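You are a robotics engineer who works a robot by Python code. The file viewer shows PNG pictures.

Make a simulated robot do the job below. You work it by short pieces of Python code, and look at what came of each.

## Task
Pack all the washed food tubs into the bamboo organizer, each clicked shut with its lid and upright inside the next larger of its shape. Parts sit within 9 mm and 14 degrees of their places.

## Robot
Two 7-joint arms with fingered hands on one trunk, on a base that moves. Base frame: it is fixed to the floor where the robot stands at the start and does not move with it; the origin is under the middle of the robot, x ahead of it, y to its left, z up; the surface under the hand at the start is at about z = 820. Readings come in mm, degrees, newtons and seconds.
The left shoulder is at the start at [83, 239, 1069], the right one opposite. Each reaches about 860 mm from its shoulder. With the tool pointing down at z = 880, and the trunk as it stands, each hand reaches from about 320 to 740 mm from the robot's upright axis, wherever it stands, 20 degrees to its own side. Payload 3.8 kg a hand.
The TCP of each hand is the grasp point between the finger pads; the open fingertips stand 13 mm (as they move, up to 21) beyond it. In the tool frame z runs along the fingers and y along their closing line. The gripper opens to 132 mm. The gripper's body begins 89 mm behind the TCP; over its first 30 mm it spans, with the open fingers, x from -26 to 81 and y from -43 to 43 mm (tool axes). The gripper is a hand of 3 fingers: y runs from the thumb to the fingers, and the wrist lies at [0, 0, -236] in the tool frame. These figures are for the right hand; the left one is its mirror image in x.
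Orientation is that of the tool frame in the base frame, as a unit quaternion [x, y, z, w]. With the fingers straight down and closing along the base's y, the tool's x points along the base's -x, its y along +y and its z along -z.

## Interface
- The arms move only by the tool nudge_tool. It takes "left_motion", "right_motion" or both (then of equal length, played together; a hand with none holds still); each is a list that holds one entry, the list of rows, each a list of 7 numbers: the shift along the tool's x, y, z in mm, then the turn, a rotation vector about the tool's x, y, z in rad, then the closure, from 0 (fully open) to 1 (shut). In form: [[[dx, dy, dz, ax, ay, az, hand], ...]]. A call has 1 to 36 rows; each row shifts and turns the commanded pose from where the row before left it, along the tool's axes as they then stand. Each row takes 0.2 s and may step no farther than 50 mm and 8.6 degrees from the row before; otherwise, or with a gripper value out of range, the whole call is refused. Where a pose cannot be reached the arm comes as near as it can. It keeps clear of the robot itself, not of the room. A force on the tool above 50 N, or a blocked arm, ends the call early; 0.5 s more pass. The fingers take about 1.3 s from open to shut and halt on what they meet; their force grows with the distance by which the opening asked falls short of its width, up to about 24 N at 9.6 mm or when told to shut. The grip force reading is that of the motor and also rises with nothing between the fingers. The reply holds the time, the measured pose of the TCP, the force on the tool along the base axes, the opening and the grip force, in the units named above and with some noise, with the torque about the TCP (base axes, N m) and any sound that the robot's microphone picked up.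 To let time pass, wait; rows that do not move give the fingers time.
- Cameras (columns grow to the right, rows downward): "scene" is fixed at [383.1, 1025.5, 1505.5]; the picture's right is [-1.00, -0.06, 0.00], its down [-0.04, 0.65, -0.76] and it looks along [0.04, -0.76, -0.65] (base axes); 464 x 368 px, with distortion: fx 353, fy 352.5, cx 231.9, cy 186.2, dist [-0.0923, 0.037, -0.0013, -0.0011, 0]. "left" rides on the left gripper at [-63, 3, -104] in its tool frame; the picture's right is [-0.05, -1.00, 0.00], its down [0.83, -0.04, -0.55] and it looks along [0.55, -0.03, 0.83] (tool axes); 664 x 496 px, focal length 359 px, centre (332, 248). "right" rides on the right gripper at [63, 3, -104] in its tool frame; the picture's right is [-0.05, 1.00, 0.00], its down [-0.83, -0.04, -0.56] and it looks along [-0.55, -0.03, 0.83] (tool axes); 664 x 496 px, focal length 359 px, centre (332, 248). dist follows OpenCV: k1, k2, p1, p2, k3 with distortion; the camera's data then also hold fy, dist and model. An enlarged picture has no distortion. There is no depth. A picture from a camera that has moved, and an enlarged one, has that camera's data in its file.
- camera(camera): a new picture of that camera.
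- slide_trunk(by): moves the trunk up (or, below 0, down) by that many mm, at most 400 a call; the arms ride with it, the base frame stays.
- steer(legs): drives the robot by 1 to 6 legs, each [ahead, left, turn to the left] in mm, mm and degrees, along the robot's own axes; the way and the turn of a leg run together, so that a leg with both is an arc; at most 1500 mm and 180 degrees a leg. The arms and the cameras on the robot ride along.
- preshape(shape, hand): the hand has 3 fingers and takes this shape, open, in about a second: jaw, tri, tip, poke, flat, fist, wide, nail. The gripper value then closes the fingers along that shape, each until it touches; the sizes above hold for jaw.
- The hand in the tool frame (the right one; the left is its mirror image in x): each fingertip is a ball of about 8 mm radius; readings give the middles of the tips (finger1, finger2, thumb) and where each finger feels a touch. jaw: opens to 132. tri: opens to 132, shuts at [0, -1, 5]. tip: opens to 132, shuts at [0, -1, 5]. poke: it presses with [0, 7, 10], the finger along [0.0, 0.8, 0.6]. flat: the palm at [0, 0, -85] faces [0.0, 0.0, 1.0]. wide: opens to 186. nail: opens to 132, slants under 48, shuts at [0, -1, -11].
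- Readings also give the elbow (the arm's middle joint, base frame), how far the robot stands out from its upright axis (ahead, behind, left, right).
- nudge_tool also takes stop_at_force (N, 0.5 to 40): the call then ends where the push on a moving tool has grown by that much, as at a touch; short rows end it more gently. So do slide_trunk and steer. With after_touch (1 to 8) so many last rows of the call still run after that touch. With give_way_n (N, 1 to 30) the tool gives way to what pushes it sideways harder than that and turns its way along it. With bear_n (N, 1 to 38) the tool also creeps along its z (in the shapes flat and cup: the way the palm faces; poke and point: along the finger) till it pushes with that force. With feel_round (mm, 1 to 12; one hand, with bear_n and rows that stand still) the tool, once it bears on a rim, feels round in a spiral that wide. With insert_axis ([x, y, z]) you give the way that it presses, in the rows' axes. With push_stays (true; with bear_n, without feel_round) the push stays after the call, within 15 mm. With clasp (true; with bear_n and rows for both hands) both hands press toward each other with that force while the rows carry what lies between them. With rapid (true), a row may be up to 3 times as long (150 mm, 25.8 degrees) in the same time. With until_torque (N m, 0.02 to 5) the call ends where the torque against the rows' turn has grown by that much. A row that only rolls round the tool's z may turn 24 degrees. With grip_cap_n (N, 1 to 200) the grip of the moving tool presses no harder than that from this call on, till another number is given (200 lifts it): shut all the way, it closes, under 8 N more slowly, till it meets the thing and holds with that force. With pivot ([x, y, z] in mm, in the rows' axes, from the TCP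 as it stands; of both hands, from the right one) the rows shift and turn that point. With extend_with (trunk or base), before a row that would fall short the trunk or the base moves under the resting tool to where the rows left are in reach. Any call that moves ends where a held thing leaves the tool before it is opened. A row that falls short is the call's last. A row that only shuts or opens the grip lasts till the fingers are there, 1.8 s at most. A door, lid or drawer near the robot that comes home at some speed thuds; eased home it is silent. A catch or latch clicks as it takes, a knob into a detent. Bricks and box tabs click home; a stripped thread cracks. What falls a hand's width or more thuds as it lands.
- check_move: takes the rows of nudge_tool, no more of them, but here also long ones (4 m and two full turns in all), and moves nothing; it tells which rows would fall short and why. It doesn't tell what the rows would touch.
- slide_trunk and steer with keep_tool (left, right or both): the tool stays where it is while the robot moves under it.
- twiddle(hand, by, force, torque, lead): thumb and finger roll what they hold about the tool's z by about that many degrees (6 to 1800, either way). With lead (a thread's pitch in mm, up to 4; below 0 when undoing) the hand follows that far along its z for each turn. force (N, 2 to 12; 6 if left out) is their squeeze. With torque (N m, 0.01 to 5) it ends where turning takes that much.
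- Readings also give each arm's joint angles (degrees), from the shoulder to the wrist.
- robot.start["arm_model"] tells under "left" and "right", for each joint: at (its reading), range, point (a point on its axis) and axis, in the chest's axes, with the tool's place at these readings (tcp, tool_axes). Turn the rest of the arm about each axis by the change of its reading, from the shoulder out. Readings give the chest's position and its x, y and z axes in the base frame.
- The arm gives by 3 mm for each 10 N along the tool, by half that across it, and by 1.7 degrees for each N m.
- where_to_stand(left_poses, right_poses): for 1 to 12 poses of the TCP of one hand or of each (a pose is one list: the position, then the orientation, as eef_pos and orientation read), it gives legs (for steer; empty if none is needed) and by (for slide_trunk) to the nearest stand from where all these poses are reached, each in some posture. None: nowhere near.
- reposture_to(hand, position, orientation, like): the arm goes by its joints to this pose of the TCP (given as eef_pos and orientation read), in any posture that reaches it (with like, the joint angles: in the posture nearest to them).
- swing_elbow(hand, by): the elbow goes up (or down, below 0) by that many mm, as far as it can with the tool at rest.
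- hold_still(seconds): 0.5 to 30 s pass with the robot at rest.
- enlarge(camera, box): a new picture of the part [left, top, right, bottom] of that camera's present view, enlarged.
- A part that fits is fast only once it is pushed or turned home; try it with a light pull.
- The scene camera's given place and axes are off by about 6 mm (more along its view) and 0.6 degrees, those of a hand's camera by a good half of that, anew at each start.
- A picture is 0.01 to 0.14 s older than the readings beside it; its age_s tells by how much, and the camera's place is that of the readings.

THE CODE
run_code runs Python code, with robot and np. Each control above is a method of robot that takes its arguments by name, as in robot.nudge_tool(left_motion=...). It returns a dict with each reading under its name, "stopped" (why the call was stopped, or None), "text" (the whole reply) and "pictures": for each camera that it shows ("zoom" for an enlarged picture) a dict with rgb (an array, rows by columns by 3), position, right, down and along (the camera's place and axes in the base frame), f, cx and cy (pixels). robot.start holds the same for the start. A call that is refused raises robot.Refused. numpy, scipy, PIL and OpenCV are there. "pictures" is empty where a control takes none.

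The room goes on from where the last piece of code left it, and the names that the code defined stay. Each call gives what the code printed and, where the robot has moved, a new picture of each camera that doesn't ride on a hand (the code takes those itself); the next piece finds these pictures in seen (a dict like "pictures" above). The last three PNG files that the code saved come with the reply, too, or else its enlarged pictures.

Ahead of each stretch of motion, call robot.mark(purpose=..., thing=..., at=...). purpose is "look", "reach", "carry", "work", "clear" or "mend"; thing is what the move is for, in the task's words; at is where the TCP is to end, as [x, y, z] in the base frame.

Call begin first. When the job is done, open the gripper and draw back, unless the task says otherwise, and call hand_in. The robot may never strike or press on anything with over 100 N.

Request:
begin()

```text
The code runs in /workdir/runs/start0.
clock: 0.0
left_eef_pos: [295.8, 411.8, 1122.8]
left_orientation: [0.0, 1.0, 0.0, 0.0]
left_contact_force: [-0.4, -0.9, 0.2]
left_torque: [-0.01, 0.01, -0.03]
left_finger_gap: 131.9
left_grip_force: 0.1
left_shape: jaw
left_fingertips: [[-11.6, 73.9, 5.3], [13.0, 74.0, 5.1], [-0.2, -75.8, 3.1]]
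left_joint angles: [73.1, 139.9, -22.9, 111.1, -42.7, 102.8, -71.9]
left_elbow: [15.7, 479.2, 1271.1]
right_eef_pos: [433.8, 73.7, 987.8]
right_orientation: [0.0, 1.0, 0.001, 0.0]
right_contact_force: [0.3, -0.1, 0.1]
right_torque: [-0.01, -0.01, -0.04]
right_finger_gap: 131.9
right_grip_force: 0.1
right_shape: jaw
right_fingertips: [[12.0, 74.4, 4.9], [-11.5, 74.1, 5.2], [0.0, -75.0, 4.0]]
right_joint angles: [121.1, 26.7, -56.5, 89.4, 95.7, -108.8, 0.9]
right_elbow: [407.4, -206.6, 1125.5]
trunk travel left (down, up): [-375.0, 107.0]
robot x, y, heading: [1.1, -0.9, 0.2]
stands out: [489.0, 280.0, 558.0, 301.0]
chest position: [40.2, 0.0, 1073.9]
chest axes: [[0.8929, 0.0, -0.4503], [0.0, 1.0, 0.0], [0.4503, 0.0, 0.8929]]
at 0 s; pictures: scene
```

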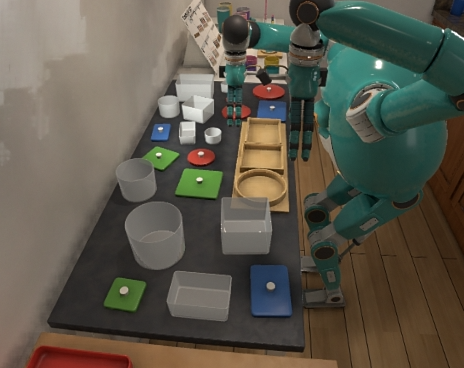

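```python
from PIL import Image
import json
print({k:(v if k not in('pictures','arm_model','text') else '...') for k,v in robot.start.items()})
print(robot.start['arm_model'])
def save(p,name):
    Image.fromarray(p['rgb']).save(name)
def info(p):
    return {k:v for k,v in p.items() if k!='rgb'}
s=robot.camera(camera='scene')['pictures']['scene']; print(info(s))
l=robot.camera(camera='left')['pictures']['left']; print(info(l))
r=robot.camera(camera='right')['pictures']['right']; print(info(r))
z=robot.enlarge(camera='scene',box=[90,60,330,330])['pictures']['zoom']; print(info(z), z['rgb'].shape)
save(l,'l0.png');save(r,'r0.png');save(z,'z0.png')
```

```text
{'stopped': None, 'text': '...', 'clock': 0.0, 'left_eef_pos': [295.8, 411.8, 1122.8], 'left_orientation': [0.0, 1.0, 0.0, 0.0], 'left_contact_force': [-0.4, -0.9, 0.2], 'left_torque': [-0.01, 0.01, -0.03], 'left_finger_gap': 131.9, 'left_grip_force': 0.1, 'left_shape': 'jaw', 'left_fingertips': [[-11.6, 73.9, 5.3], [13.0, 74.0, 5.1], [-0.2, -75.8, 3.1]], 'left_joint angles': [73.1, 139.9, -22.9, 111.1, -42.7, 102.8, -71.9], 'left_elbow': [15.7, 479.2, 1271.1], 'right_eef_pos': [433.8, 73.7, 987.8], 'right_orientation': [0.0, 1.0, 0.001, 0.0], 'right_contact_force': [0.3, -0.1, 0.1], 'right_torque': [-0.01, -0.01, -0.04], 'right_finger_gap': 131.9, 'right_grip_force': 0.1, 'right_shape': 'jaw', 'right_fingertips': [[12.0, 74.4, 4.9], [-11.5, 74.1, 5.2], [0.0, -75.0, 4.0]], 'right_joint angles': [121.1, 26.7, -56.5, 89.4, 95.7, -108.8, 0.9], 'right_elbow': [407.4, -206.6, 1125.5], 'trunk travel left (down, up)': [-375.0, 107.0], 'robot x, y, heading': [1.1, -0.9, 0.2], 'stands out': [489.0, 280.0, 558.0, 301.0], 'chest position': [40.2, 0.0, 1073.9], 'chest axes': [[0.8929, 0.0, -0.4503], [0.0, 1.0, 0.0], [0.4503, 0.0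, 0.8929]], 'pictures': '...', 'arm_model': '...'}
{'left': {'at': [73.12, 139.92, -22.85, 111.14, -42.66, 102.78, -71.88], 'range': [[-66.0, 170.0], [-23.0, 147.0], [-147.0, 147.0], [2.0, 144.0], [-164.0, 164.0], [-115.0, 115.0], [-172.0, 172.0]], 'point': [[20.0, 173.9, 0.0], [39.5, 238.6, 13.8], [-10.5, 311.9, 52.4], [-110.1, 481.8, 166.4], [-48.9, 473.5, 244.7], [98.4, 412.2, 369.2], [123.2, 412.2, 320.1]], 'axis': [[0.0, -0.9553, -0.2955], [0.2904, -0.2828, 0.9142], [0.5174, -0.7573, -0.3986], [0.6291, 0.6523, -0.4228], [-0.7277, 0.3029, -0.6154], [0.2773, 0.9505, 0.1399], [-0.4508, 0.0001, 0.8926]], 'slides': [False, False, False, False, False, False, False], 'tcp': [204.9, 412.2, 158.2], 'tool_axes': [[-0.8926, -0.0004, -0.4508], [-0.0003, 1.0, -0.0003], [0.4508, -0.0001, -0.8926]]}, 'right': {'at': [121.09, 26.7, -56.52, 89.4, 95.7, -108.84, 0.86], 'range': [[-66.0, 170.0], [-23.0, 147.0], [-147.0, 147.0], [2.0, 144.0], [-164.0, 164.0], [-115.0, 115.0], [-172.0, 172.0]], 'point': [[20.0, -173.9, 0.0], [37.5, -233.8, 29.5], [119.2, -234.5, 81.3], [304.8, -208.1, 210.3], [314.8, -118.5, 252.9], [282.9, 73.0, 309.9], [307.6, 73.0, 260.8]], 'axis': [[0.0, -0.9553, 0.2955], [0.5163, -0.2531, -0.8181], [0.8446, -0.0073, 0.5353], [-0.5087, -0.3226, 0.7982], [-0.158, 0.9464, 0.2817], [0.8926, 0.0149, 0.4506], [0.4506, -0.0001, -0.8927]], 'slides': [False, False, False, False, False, False, False], 'tcp': [389.4, 73.0, 98.9], 'tool_axes': [[-0.8927, 0.0001, -0.4506], [0.0001, 1.0, -0.0001], [0.4506, -0.0001, -0.8927]]}}
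{'position': array([ 383.1, 1025.5, 1505.5]), 'right': array([-0.9983, -0.058 ,  0.    ]), 'down': array([-0.0376,  0.647 , -0.7616]), 'along': array([ 0.0442, -0.7603, -0.6481]), 'f': 353.0, 'cx': 231.9, 'cy': 186.2, 'fy': 352.5, 'dist': array([-0.0923,  0.037 , -0.0013, -0.0011,  0.    ]), 'model': 'radial', 'age_s': 0.042}
{'position': array([ 359.1,  414.8, 1226.1]), 'right': array([ 5.280e-02, -9.986e-01,  1.000e-04]), 'down': array([-0.8309, -0.0439,  0.5546]), 'along': array([-0.5539, -0.0294, -0.8321]), 'f': 358.7, 'cx': 332.0, 'cy': 248.0, 'age_s': 0.035}
{'position': array([ 369.1,   78.2, 1090.5]), 'right': array([ 5.250e-02,  9.986e-01, -4.000e-04]), 'down': array([ 0.8295, -0.0434,  0.5568]), 'along': array([ 0.556 , -0.0296, -0.8306]), 'f': 358.7, 'cx': 332.0, 'cy': 248.0, 'age_s': 0.04}
{'position': array([ 383.1, 1025.5, 1505.5]), 'right': array([-0.9983, -0.058 ,  0.    ]), 'down': array([-0.0376,  0.647 , -0.7616]), 'along': array([ 0.0442, -0.7603, -0.6481]), 'f': 475.6, 'cx': 262.4, 'cy': 173.9, 'age_s': 0.042} (374, 464, 3)
at 0 s; pictures: l0.png, r0.png, z0.png
```

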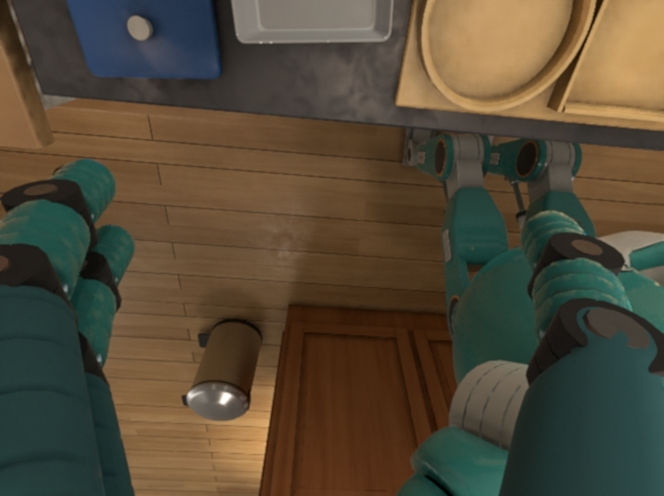

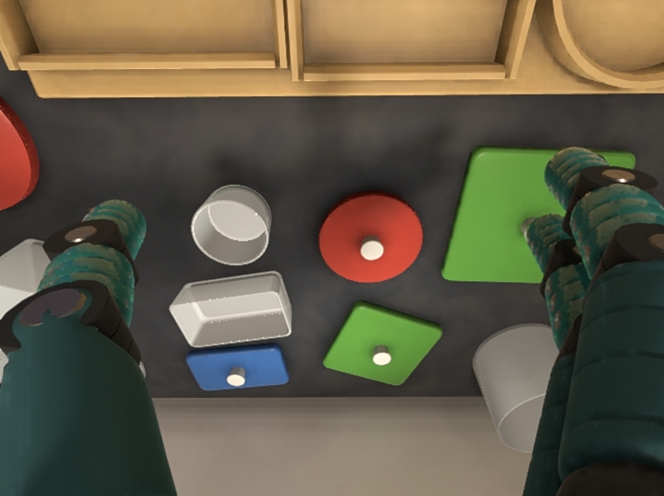

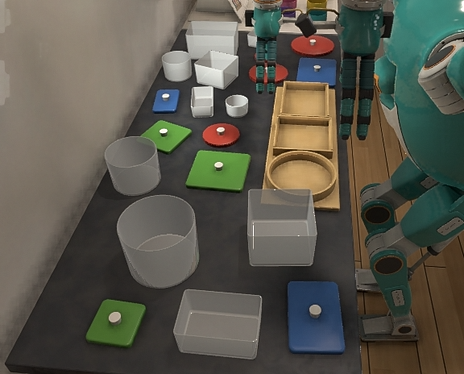

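```python
def zoom(cam,box,name=None,scale=2):
    z=robot.enlarge(camera=cam,box=box)['pictures']['zoom']
    if name:
        im=Image.fromarray(z['rgb']); im=im.resize((im.width*scale,im.height*scale),Image.LANCZOS); im.save(name)
    return z
zA=zoom('scene',[140,60,300,160],'zA.png'); print(info(zA),zA['rgb'].shape)
zB=zoom('scene',[110,110,300,230],'zB.png'); print(info(zB),zB['rgb'].shape)
zC=zoom('scene',[95,185,305,335],'zC.png'); print(info(zC),zC['rgb'].shape)
```

```text
{'position': array([ 383.1, 1025.5, 1505.5]), 'right': array([-0.9983, -0.058 ,  0.    ]), 'down': array([-0.0376,  0.647 , -0.7616]), 'along': array([ 0.0442, -0.7603, -0.6481]), 'f': 1008.6, 'cx': 266.4, 'cy': 407.5, 'age_s': 0.042} (374, 464, 3)
{'position': array([ 383.1, 1025.5, 1505.5]), 'right': array([-0.9983, -0.058 ,  0.    ]), 'down': array([-0.0376,  0.647 , -0.7616]), 'along': array([ 0.0442, -0.7603, -0.6481]), 'f': 852.3, 'cx': 298.0, 'cy': 226.4, 'age_s': 0.042} (374, 464, 3)
{'position': array([ 383.1, 1025.5, 1505.5]), 'right': array([-0.9983, -0.058 ,  0.    ]), 'down': array([-0.0376,  0.647 , -0.7616]), 'along': array([ 0.0442, -0.7603, -0.6481]), 'f': 760.1, 'cx': 302.9, 'cy': 22.9, 'age_s': 0.042} (374, 464, 3)
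at 0 s; pictures: zA.png, zB.png, zC.png
```

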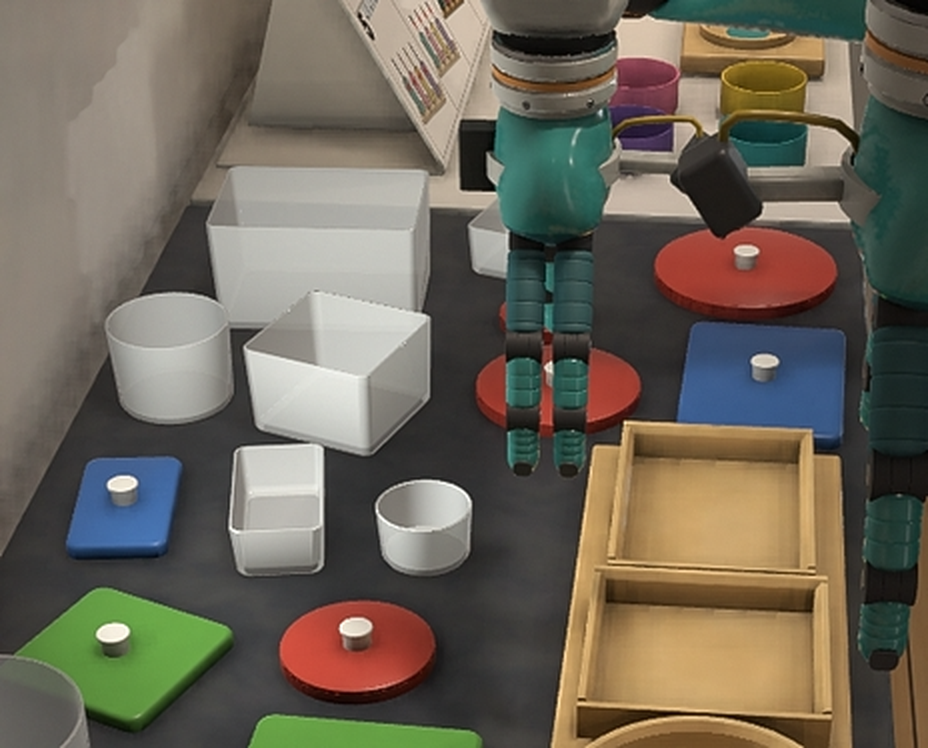

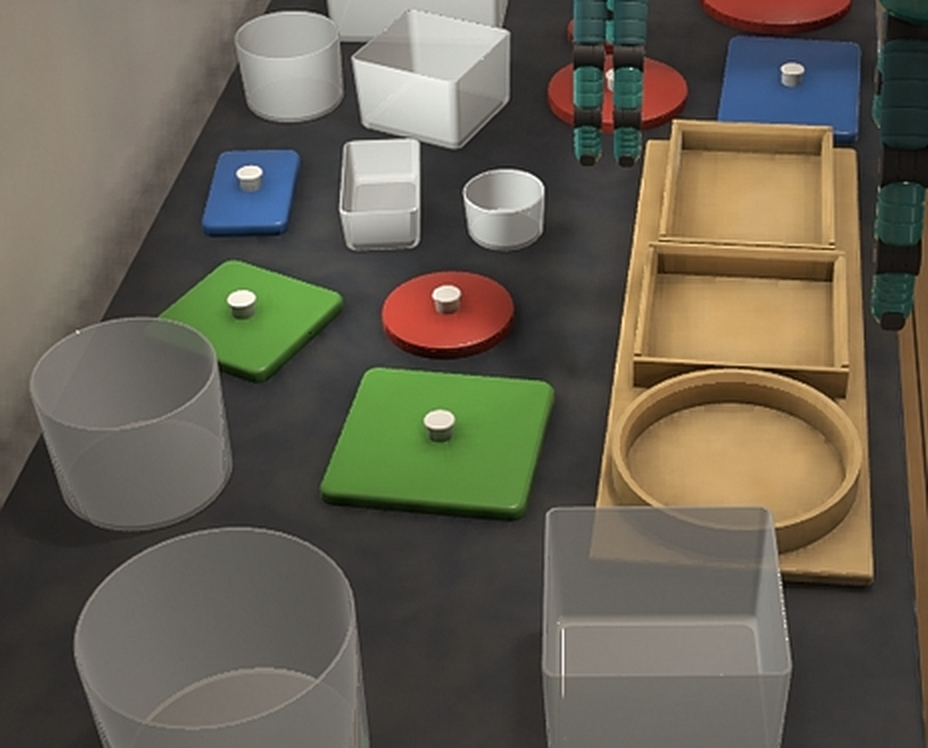

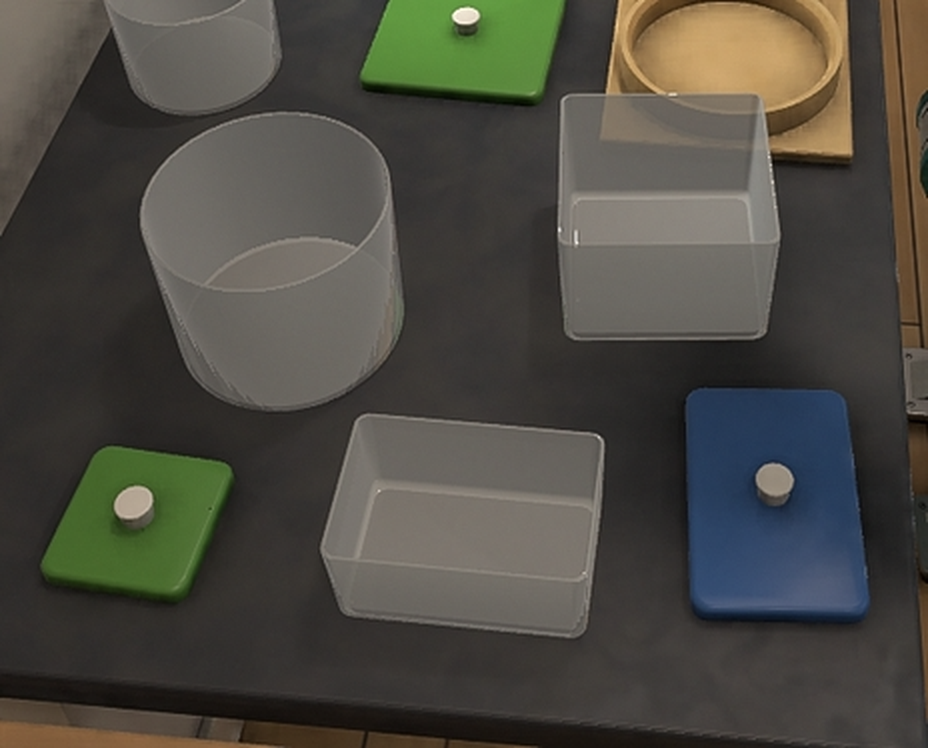

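```python
import cv2
from scipy.spatial.transform import Rotation as Rot
from scipy.optimize import least_squares
def ray(p,u,v):
    x=(u-p['cx'])/p['f']; y=(v-p['cy'])/p.get('fy',p['f'])
    if 'dist' in p:
        K=np.array([[p['f'],0,p['cx']],[0,p['fy'],p['cy']],[0,0,1]])
        x,y=cv2.undistortPoints(np.array([[[u,v]]],float),K,np.array(p['dist']))[0,0]
    d=np.array(p['right'])*x+np.array(p['down'])*y+np.array(p['along'])
    return d/np.linalg.norm(d)
def hit(p,u,v,z):
    d=ray(p,u,v); o=np.array(p['position']); return o+d*(z-o[2])/d[2]
def proj(p,X):
    X=np.atleast_2d(X)-np.array(p['position'])
    zc=X@np.array(p['along']); x=X@np.array(p['right'])/zc; y=X@np.array(p['down'])/zc
    if 'dist' in p:
        k1,k2,p1,p2,k3=p['dist']; r2=x*x+y*y; c=1+k1*r2+k2*r2**2+k3*r2**3
        x,y=x*c+2*p1*x*y+p2*(r2+2*x*x), y*c+p1*(r2+2*y*y)+2*p2*x*y
    return np.stack([x*p['f']+p['cx'],y*p.get('fy',p['f'])+p['cy']],1)
def tri(obs):
    A=np.zeros((3,3));b=np.zeros(3)
    for p,u,v in obs:
        d=ray(p,u,v);M=np.eye(3)-np.outer(d,d);A+=M;b+=M@np.array(p['position'])
    X=np.linalg.solve(A,b)
    return X,[np.round(proj(p,X)[0]-[u,v],1) for p,u,v in obs]
np.set_printoptions(precision=1,suppress=True,linewidth=160)
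h=lambda z,u,v,zz: hit(z,u/2,v/2,zz)
print('knobs')
print('red small',tri([(zA,355/2,629/2),(r,372,249)]))
print('green med',tri([(zA,113/2,634/2),(r,381,357)]))
print('blue small',tri([(zA,122/2,484/2),(r,236,378)]))
print('blue med',tri([(zC,775/2,479/2),(l,139,27)]))
for n,z,u,v in [('redL',zA,746,251),('blueL',zA,764,361),('redM',zA,556,370),('greenL',zB,438,419),('greenS',zC,134,502)]:
    print(n,h(z,u,v,845))
print('table corners',hit(s,48,322,820),hit(s,304,347,820),h(zA,190,205,820),h(zA,855,222,820))
print('organizer',h(zB,870,578,830),h(zB,590,555,830),h(zB,648,141,830),h(zB,857,150,830))
zD=zoom('scene',[200,70,270,125],'zD.png')
zE=zoom('right',[150,160,460,410],'zE.png')
zF=zoom('scene',[100,255,190,325],'zF.png')
```

```text
knobs
red small (array([535.5, 101.6, 849. ]), [array([1.3, 1. ]), array([-0.5,  2.2])])
green med (array([671.4, 112.3, 847.2]), [array([0.9, 1.2]), array([-0.4,  1.6])])
blue small (array([699.8, -45. , 847.2]), [array([1.2, 2.2]), array([-1.2,  2.7])])
blue med (array([330.6, 585.7, 851.9]), [array([-6.2, -0.2]), array([1.3, 8. ])])
redL [ 306.  -412.4  845. ]
blueL [ 297.5 -238.9  845. ]
redM [ 439.5 -217.8  845. ]
greenL [526.6 224.4 845. ]
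greenS [641.3 612.5 845. ]
table corners [791.3 686.7 820. ] [258.5 704.6 820. ] [ 752.6 -526.8  820. ] [ 214.7 -525.4  820. ]
organizer [268.9 332.7 830. ] [427.4 323.2 830. ] [ 410.5 -143.4  830. ] [ 248.8 -139.1  830. ]
at 0 s; pictures: zD.png, zE.png, zF.png
```

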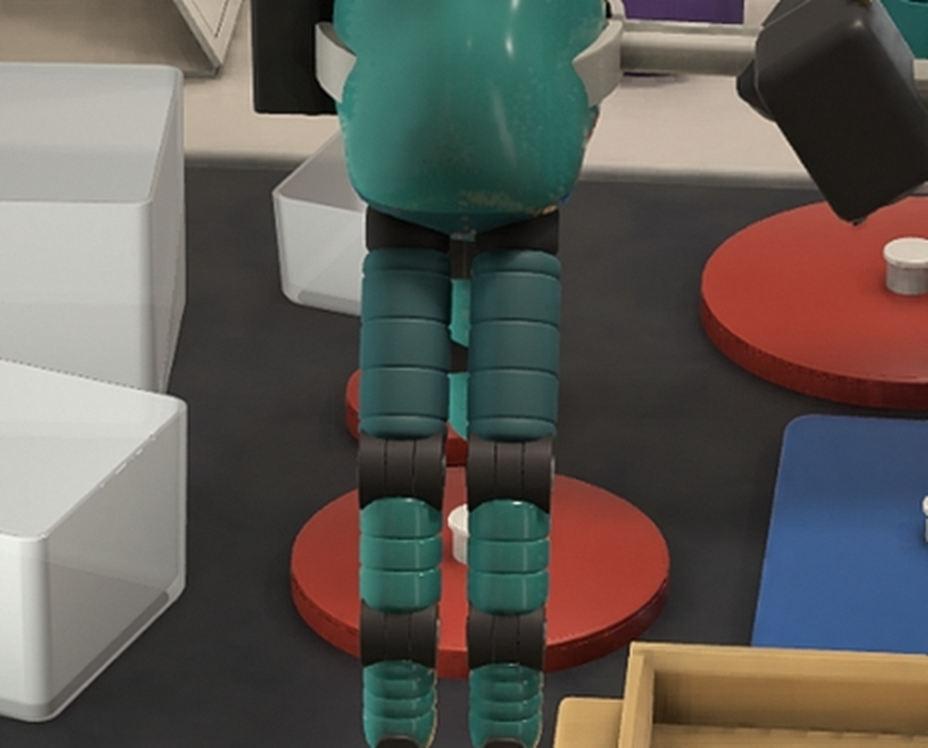

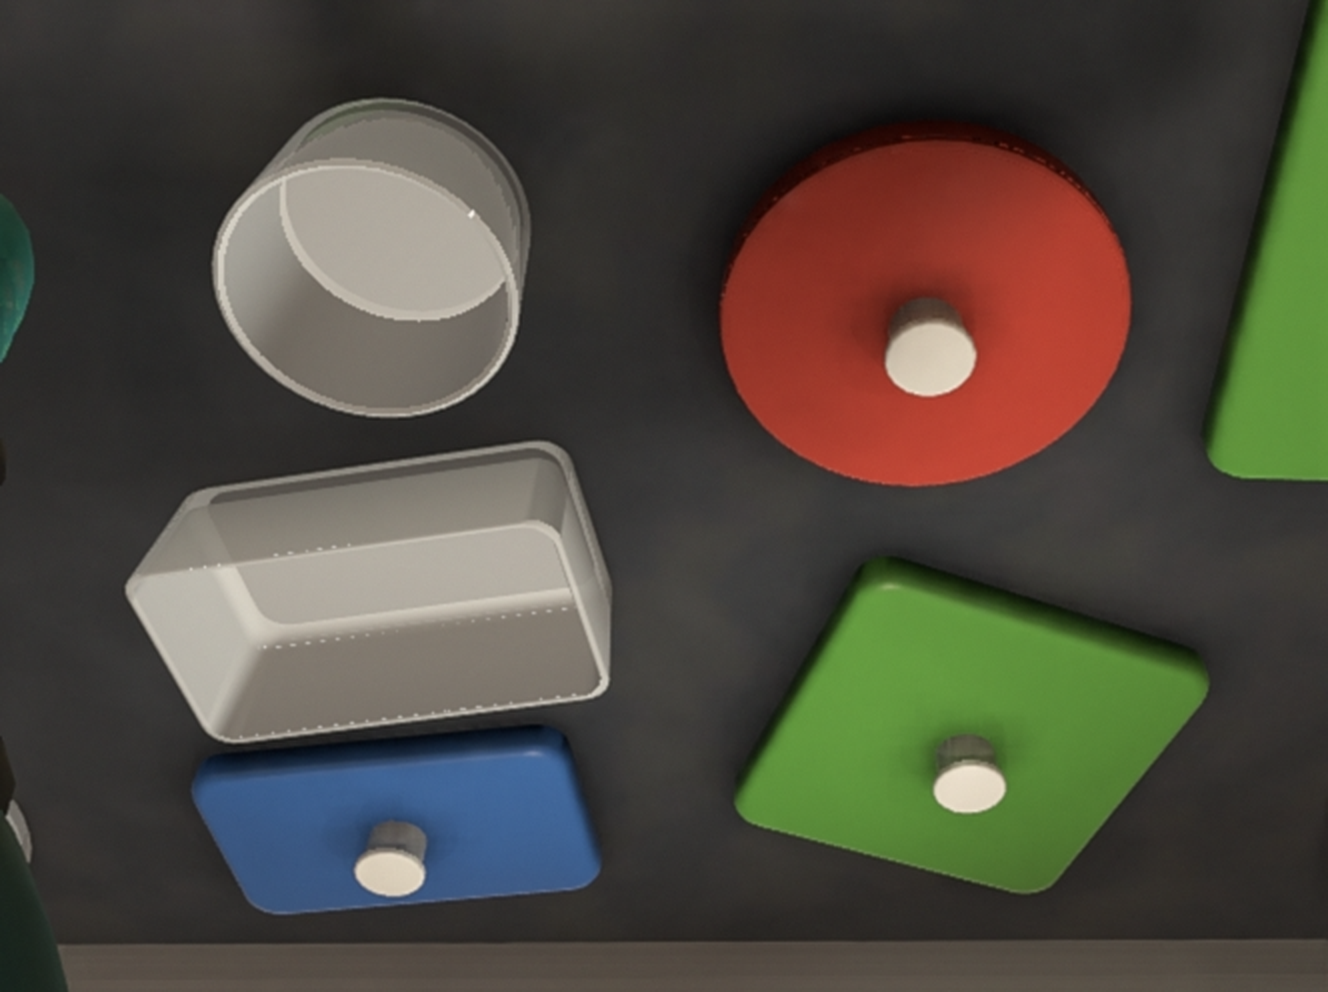

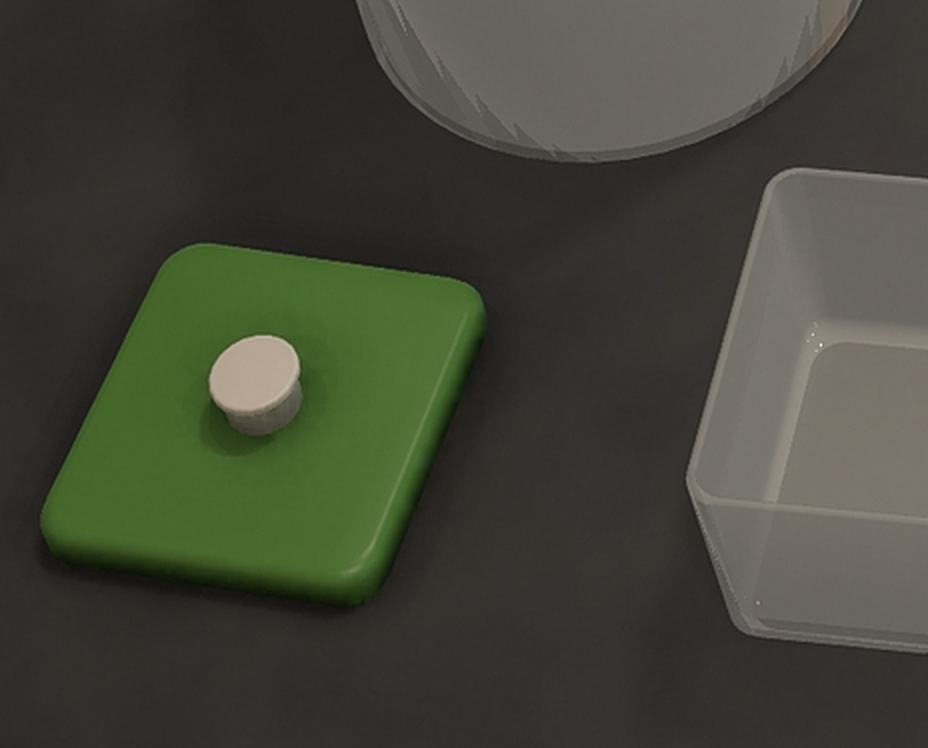

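```python
ZT=820.
def rrect(a,b,rc,n):
    # outline points + outward normals; a,b half sizes
    if abs(a-rc)<1e-6 and abs(b-rc)<1e-6:
        t=np.arange(n)*2*np.pi/n; N=np.stack([np.cos(t),np.sin(t)],1); return N*rc,N
    m=n//4; k=3; P=[];N=[]
    for q in range(4):
        c,s_=np.cos(q*np.pi/2),np.sin(q*np.pi/2); R=np.array([[c,-s_],[s_,c]])
        A,B=(a,b) if q%2==0 else (b,a)
        for t in np.linspace(-1,1,m-k): P.append(R@[A,t*(B-rc)]);N.append(R@[1,0])
        for t in (np.arange(k)+1)/(k+1)*np.pi/2:
            d=np.array([np.cos(t),np.sin(t)]);P.append(R@(np.array([A-rc,B-rc])+rc*d));N.append(R@d)
    return np.array(P),np.array(N)
def outline(o,z,da=0,n=64):
    if o['k']=='c': P,N=rrect(o['a']+da,o['a']+da,o['a']+da,n)
    else: P,N=rrect(o['a']+da,(o['a'] if o['k']=='s' else o['b'])+da,max(o['rc']+da,.5),n)
    c,s_=np.cos(np.radians(o['yaw'])),np.sin(np.radians(o['yaw'])); R=np.array([[c,-s_],[s_,c]])
    P=P@R.T+[o['x'],o['y']];N=N@R.T
    return np.c_[P,np.full(len(P),z)],np.c_[N,np.zeros(len(N))]
def dist_poly(Q,pts):
    A=Q;B=np.roll(Q,-1,0);D=B-A;out=[]
    for p in pts:
        t=np.clip(((p-A)*D).sum(1)/np.maximum((D*D).sum(1),1e-9),0,1);E=p-(A+t[:,None]*D);d=np.hypot(*E.T);i=d.argmin()
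        out.append(d[i]*np.sign(D[i,0]*E[i,1]-D[i,1]*E[i,0]))
    return np.array(out)
def clickfit(o,obs,free):
    def f(v):
        oo=dict(o,**dict(zip(free,v)));res=[]
        for p,wh,pts in obs:
            X,_=outline(oo,ZT+(oo['H'] if wh=='t' else 0));res+=list(dist_poly(proj(p,X),np.array(pts)/2))
        return res
    R=least_squares(f,[o[k] for k in free]);o.update(dict(zip(free,map(float,R.x))));return np.sqrt(np.mean(R.fun**2))
O={}
def add(n,k,x,y,yaw,a,b,H,obs,fixH=False):
    o=dict(k=k,x=x,y=y,yaw=yaw,a=a,b=b,H=H,rc=7.);free=['x','y','a']+([] if fixH else ['H'])+(['yaw'] if k!='c' else [])+(['b'] if k=='r' else [])
    e=clickfit(o,obs,free);O[n]=o;print(n,{k:(round(v,1) if k!='k' else v) for k,v in o.items()},round(e,2))
add('R1','c',520,-10,0,29,0,35,[(zA,'t',[(375,506),(472,506),(423,479),(423,532)]),(zA,'b',[(423,574),(390,564),(460,563)])])
add('R2','c',700,-190,0,41,0,60,[(zA,'t',[(106,322),(231,318),(168,293),(168,347)]),(zA,'b',[(175,421),(130,408),(220,408)])])
add('R3','c',690,280,0,54,0,85,[(zB,'t',[(30,385),(219,365),(130,318),(120,429)]),(zB,'b',[(145,528),(85,510),(210,500)])])
add('R4','c',600,490,0,66,0,110,[(zC,'t',[(140,215),(392,195),(275,113),(255,291)]),(zC,'b',[(280,410),(205,385),(370,375)])])
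add('S2','s',595,-190,35,45,0,65,[(zA,'t',[(280,318),(375,302),(400,346),(305,362)]),(zA,'b',[(305,437),(400,422)])])
add('S3','s',385,450,0,56,0,90,[(zC,'t',[(660,95),(559,165),(772,165),(660,244)]),(zC,'b',[(600,339),(730,339)])])
add('B1','r',600,-20,90,45,27,35,[(zA,'t',[(280,445),(231,490),(324,490),(280,532)]),(zA,'b',[(260,574),(300,574)])])
add('B2','r',490,610,0,62,40,60,[(zC,'t',[(400,416),(560,429),(340,480),(596,505),(380,562),(540,577)]),(zC,'b',[(380,620),(540,634)])])
add('B3','r',630,-380,0,80,55,90,[(zA,'t',[(260,167),(400,170),(217,197),(425,200),(240,225),(390,229)]),(zA,'b',[(240,326),(265,327)])])
add('r2','c',535,101,0,44,0,9,[(zA,'t',[(280,645),(436,645),(358,601),(358,690)])],True)
add('r3','c',440,-218,0,56,0,9,[(zD,'t',[(291,565),(670,565),(560,477),(400,648)])],True)
add('r4','c',306,-412,0,70,0,9,[(zA,'t',[(654,266),(837,266),(760,228),(745,305)])],True)
add('s1','s',641,612,0,35,0,9,[(zF,'t',[(250,247),(420,272),(105,385),(440,440),(120,555),(300,580)])],True)
add('s2','s',671,112,35,45,0,9,[(zA,'t',[(60,618),(170,608),(185,680),(100,712)])],True)
add('s3','s',527,224,0,58,0,9,[(zB,'t',[(400,369),(520,377),(344,430),(537,450),(360,495),(490,505)])],True)
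add('b1','r',700,-45,90,47,29,9,[(zA,'t',[(135,457),(78,500),(175,500),(120,548)])],True)
add('b2','r',330,586,90,65,42,9,[(zC,'t',[(720,389),(820,390),(688,500),(858,500),(730,608),(830,610)])],True)
add('b3','r',297,-239,90,80,58,9,[(zA,'t',[(720,323),(820,327),(685,370),(845,380),(825,437)])],True)
print(h(zD,273,192,860),h(zD,300,305,820),h(zD,346,405,829))
```

```text
R1 {'k': 'c', 'x': 511.5, 'y': -32.4, 'yaw': 0, 'a': 29.8, 'b': 0, 'H': 29.6, 'rc': 7.0} 0.37
R2 {'k': 'c', 'x': 703.2, 'y': -221.4, 'yaw': 0, 'a': 41.7, 'b': 0, 'H': 53.3, 'rc': 7.0} 0.67
R3 {'k': 'c', 'x': 704.2, 'y': 249.3, 'yaw': 0, 'a': 53.9, 'b': 0, 'H': 73.5, 'rc': 7.0} 1.28
R4 {'k': 'c', 'x': 596.2, 'y': 469.5, 'yaw': 0, 'a': 66.1, 'b': 0, 'H': 97.1, 'rc': 7.0} 0.67
S2 {'k': 's', 'x': 584.8, 'y': -205.6, 'yaw': 19.1, 'a': 35.5, 'b': 0, 'H': 55.7, 'rc': 7.0} 0.5
S3 {'k': 's', 'x': 384.6, 'y': 502.1, 'yaw': -29.7, 'a': 43.2, 'b': 0, 'H': 163.6, 'rc': 7.0} 0.9
B1 {'k': 'r', 'x': 601.5, 'y': -42.4, 'yaw': 75.9, 'a': 47.3, 'b': 27.3, 'H': 33.1, 'rc': 7.0} 0.0
B2 {'k': 'r', 'x': 473.4, 'y': 615.0, 'yaw': -2.2, 'a': 62.1, 'b': 40.2, 'H': 51.8, 'rc': 7.0} 0.13
B3 {'k': 'r', 'x': 1492.1, 'y': -491.9, 'yaw': -8.9, 'a': 962.9, 'b': 44.1, 'H': 87.0, 'rc': 7.0} 3.46
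r2 {'k': 'c', 'x': 538.2, 'y': 86.4, 'yaw': 0, 'a': 44.6, 'b': 0, 'H': 9, 'rc': 7.0} 0.29
r3 {'k': 'c', 'x': 438.2, 'y': -226.8, 'yaw': 0, 'a': 57.2, 'b': 0, 'H': 9, 'rc': 7.0} 0.73
r4 {'k': 'c', 'x': 305.2, 'y': -423.4, 'yaw': 0, 'a': 69.4, 'b': 0, 'H': 9, 'rc': 7.0} 0.37
s1 {'k': 's', 'x': 641.1, 'y': 610.8, 'yaw': -5.4, 'a': 38.3, 'b': 0, 'H': 9, 'rc': 7.0} 0.55
s2 {'k': 's', 'x': 678.4, 'y': 102.4, 'yaw': 37.8, 'a': 48.0, 'b': 0, 'H': 9, 'rc': 7.0} 0.0
s3 {'k': 's', 'x': 525.9, 'y': 219.1, 'yaw': -3.1, 'a': 61.4, 'b': 0, 'H': 9, 'rc': 7.0} 0.27
b1 {'k': 'r', 'x': 704.2, 'y': -59.6, 'yaw': 90.2, 'a': 54.1, 'b': 30.7, 'H': 9, 'rc': 7.0} 0.0
b2 {'k': 'r', 'x': 323.9, 'y': 578.0, 'yaw': 92.3, 'a': 64.0, 'b': 43.2, 'H': 9, 'rc': 7.0} 0.08
b3 {'k': 'r', 'x': 295.6, 'y': -245.9, 'yaw': 88.4, 'a': 79.0, 'b': 55.5, 'H': 9, 'rc': 7.0} 0.0
[ 515.5 -413.1  860. ] [ 507.4 -414.6  820. ] [ 485.6 -325.3  829. ]
at 0 s; pictures: none, as the robot has not moved
```

```python
from scipy.ndimage import map_coordinates, gaussian_filter
O['S2'].update(x=590,y=-210,yaw=-30,a=45,H=55); O['S3'].update(x=375,y=455,yaw=1,a=58,H=76); O['B3'].update(x=635,y=-380,yaw=-2,a=74,b=52,H=75)
def clickfit2(n,obs,free):
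    o=O[n]
    def f(v):
        oo=dict(o,**dict(zip(free,v)));res=[]
        for p,wh,pts in obs:
            z=ZT+(oo['H'] if wh=='t' else 0)
            X,_=outline(oo,z);W=np.array([hit(p,u/2,v_/2,z)[:2] for u,v_ in pts]);res+=list(dist_poly(X[:,:2],W))
        return res
    R=least_squares(f,[o[k] for k in free]);o.update(dict(zip(free,map(float,R.x))));print(n,fmt(o),np.round(R.fun,1))
def fmt(o): return ' '.join(f"{k}={v:.1f}" for k,v in o.items() if isinstance(v,(int,float)))
clickfit2('S2',[(zA,'t',[(260,335),(300,302),(340,295),(410,311),(420,327),(385,361),(340,370),(270,354)]),(zA,'b',[(305,437),(400,422)])],['x','y','yaw','a','H'])
clickfit2('S3',[(zC,'t',[(600,95),(720,95),(559,165),(772,165),(600,244),(720,244)]),(zC,'b',[(600,339),(730,339)])],['x','y','yaw','a','H'])
clickfit2('B3',[(zA,'t',[(260,167),(400,170),(217,197),(425,200),(240,225),(390,229)]),(zA,'b',[(240,326),(265,327)])],['x','y','yaw','a','b','H'])
O['S1']=dict(k='s',x=478,y=-440,yaw=-30,a=34,b=0,H=33,rc=7.)
O['r1']=dict(k='c',x=454,y=-325,yaw=0,a=32.8,b=0,H=9,rc=7.)
def overlay(p,names,name,scale=2,zt=None):
    im=cv2.resize(p['rgb'],None,fx=scale,fy=scale,interpolation=cv2.INTER_CUBIC)
    for n in names:
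        o=O[n] if isinstance(n,str) else n
        z0=o.get('z',ZT)
        for z,col in((z0+o['H'],(255,255,0)),(z0,(0,255,255))):
            X,_=outline(o,z)
            if ((X-p['position'])@p['along']).min()<20: continue
            Q=(proj(p,X)+.5)*scale-.5
            cv2.polylines(im,[np.round(Q*16).astype(np.int32)],True,col,1,cv2.LINE_AA,4)
    Image.fromarray(im).save(name)
overlay(zA,O,'o1.png');overlay(zC,O,'o2.png');overlay(r,O,'o3.png')
```

```text
S2 x=584.5 y=-204.2 yaw=-21.5 a=46.5 b=0.0 H=56.2 rc=7.0 [ 0.8  0.8 -1.4 -0.2  0.5 -0.7 -0.2 -0.3 -1.   1.8]
S3 x=384.5 y=524.6 yaw=3.4 a=48.8 b=0.0 H=187.0 rc=7.0 [ 0.2  0.3 -0.5 -0.5  0.3  0.2  0.1 -0.1]
B3 x=617.9 y=-369.4 yaw=0.0 a=75.6 b=51.2 H=78.1 rc=7.0 [ 0.3 -0.3  0.   0.   0.2 -0.2  0.3 -0.3]
at 0 s; pictures: o1.png, o2.png, o3.png
```

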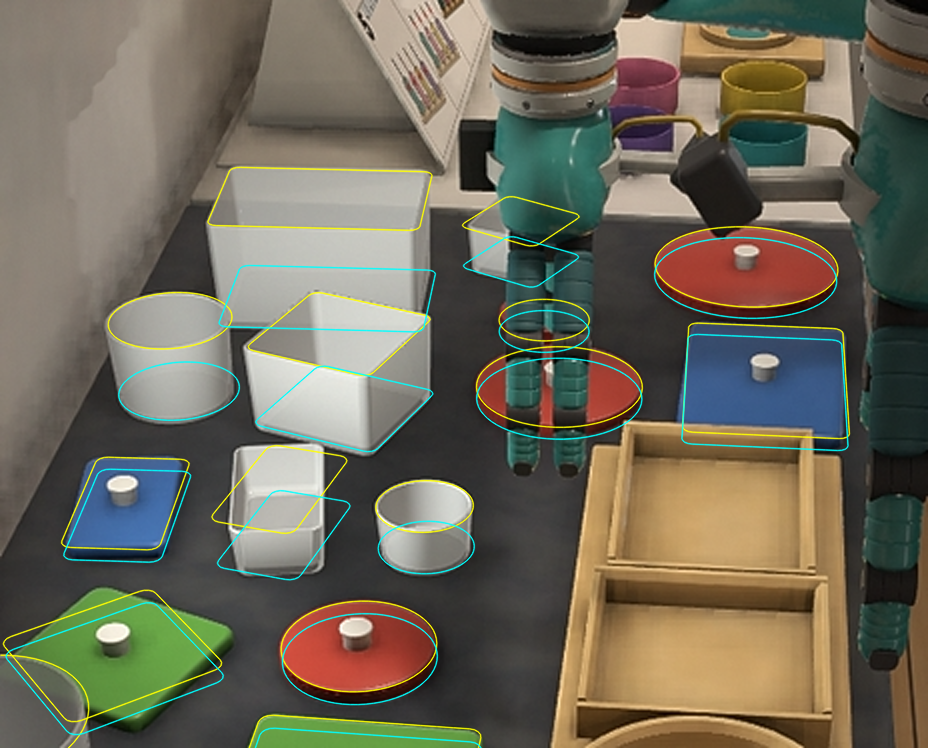

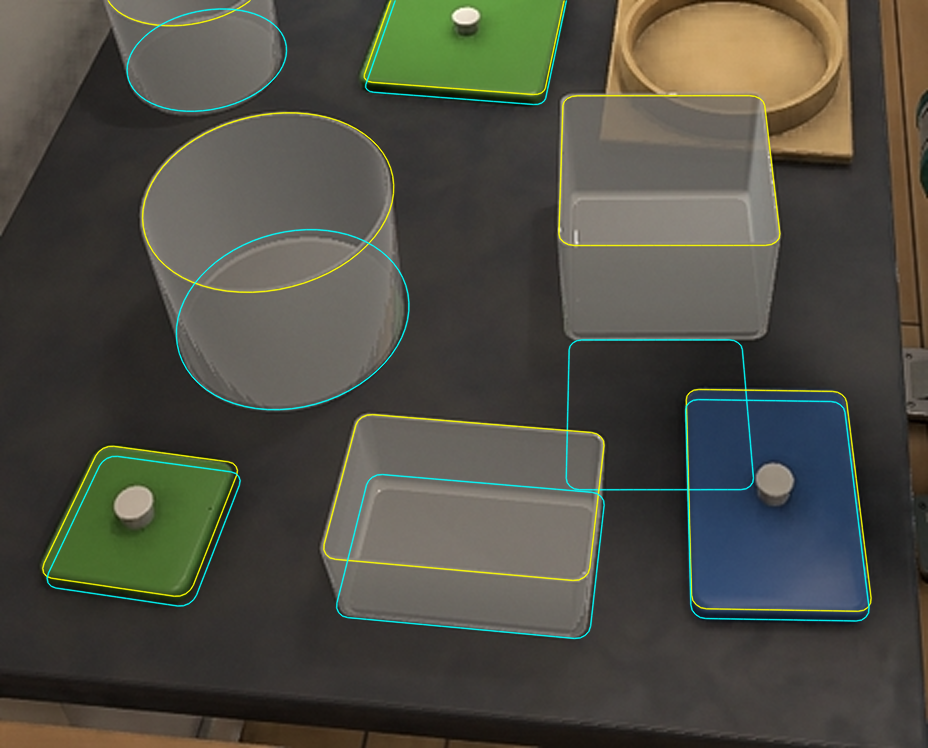

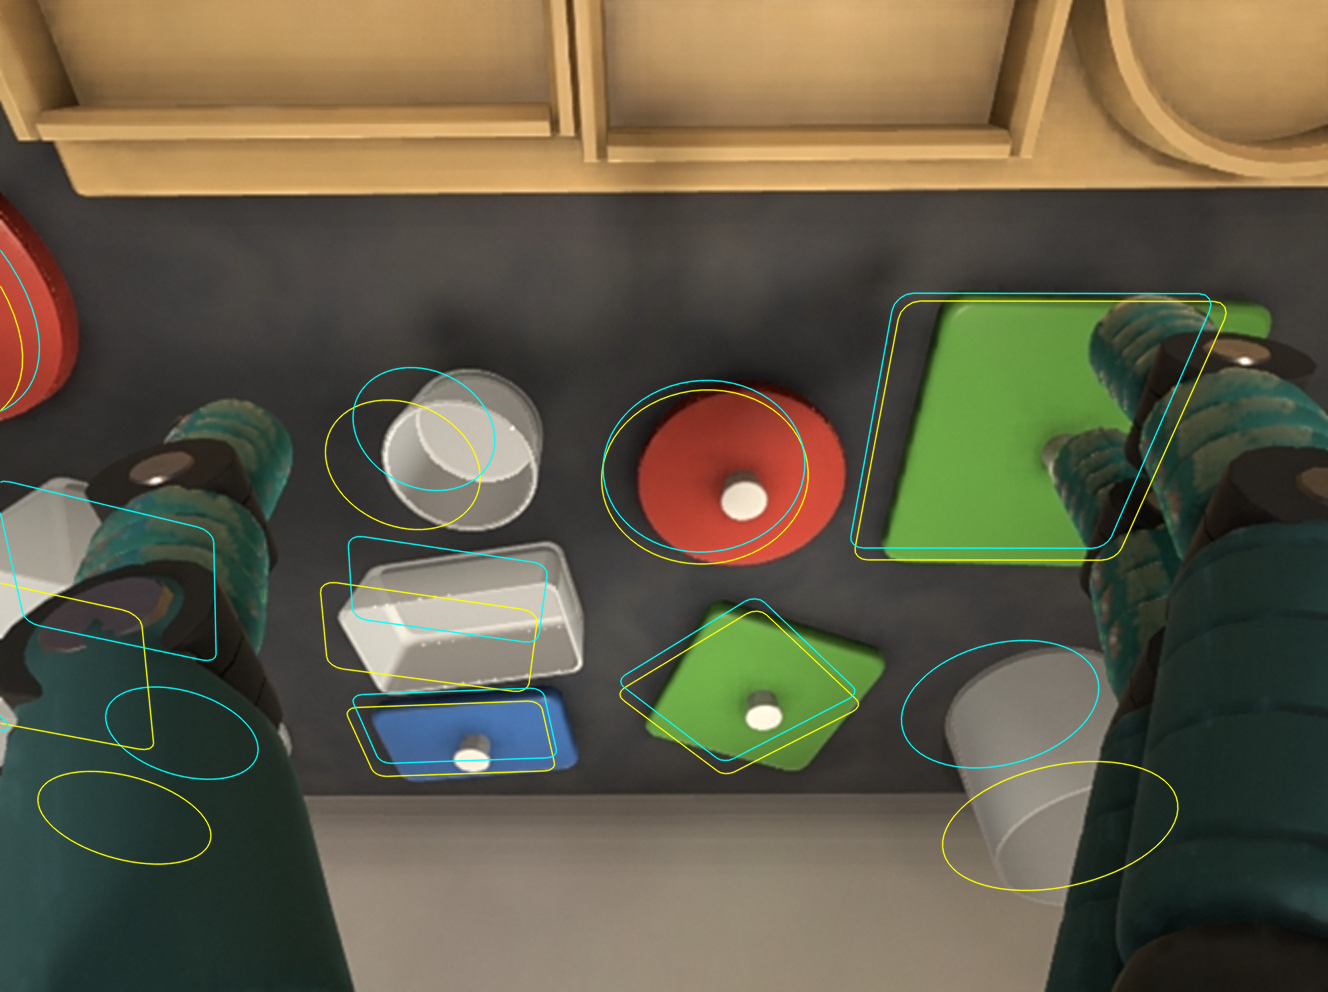

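```python
O['S3'].update(x=378,y=445,yaw=3,a=57,H=78)
O['B1'].update(yaw=92,a=50,b=27.5,x=599); O['s2'].update(yaw=62,x=676,y=100); O['b1'].update(a=53,yaw=92); O['b3'].update(yaw=92)
z1=zoom('right',[310,185,430,290],'z1.png')
z2=zoom('right',[160,260,305,400],'z2.png')
z3=zoom('left',[50,0,240,100],'z3.png')
```

```text
at 0 s; pictures: z1.png, z2.png, z3.png
```

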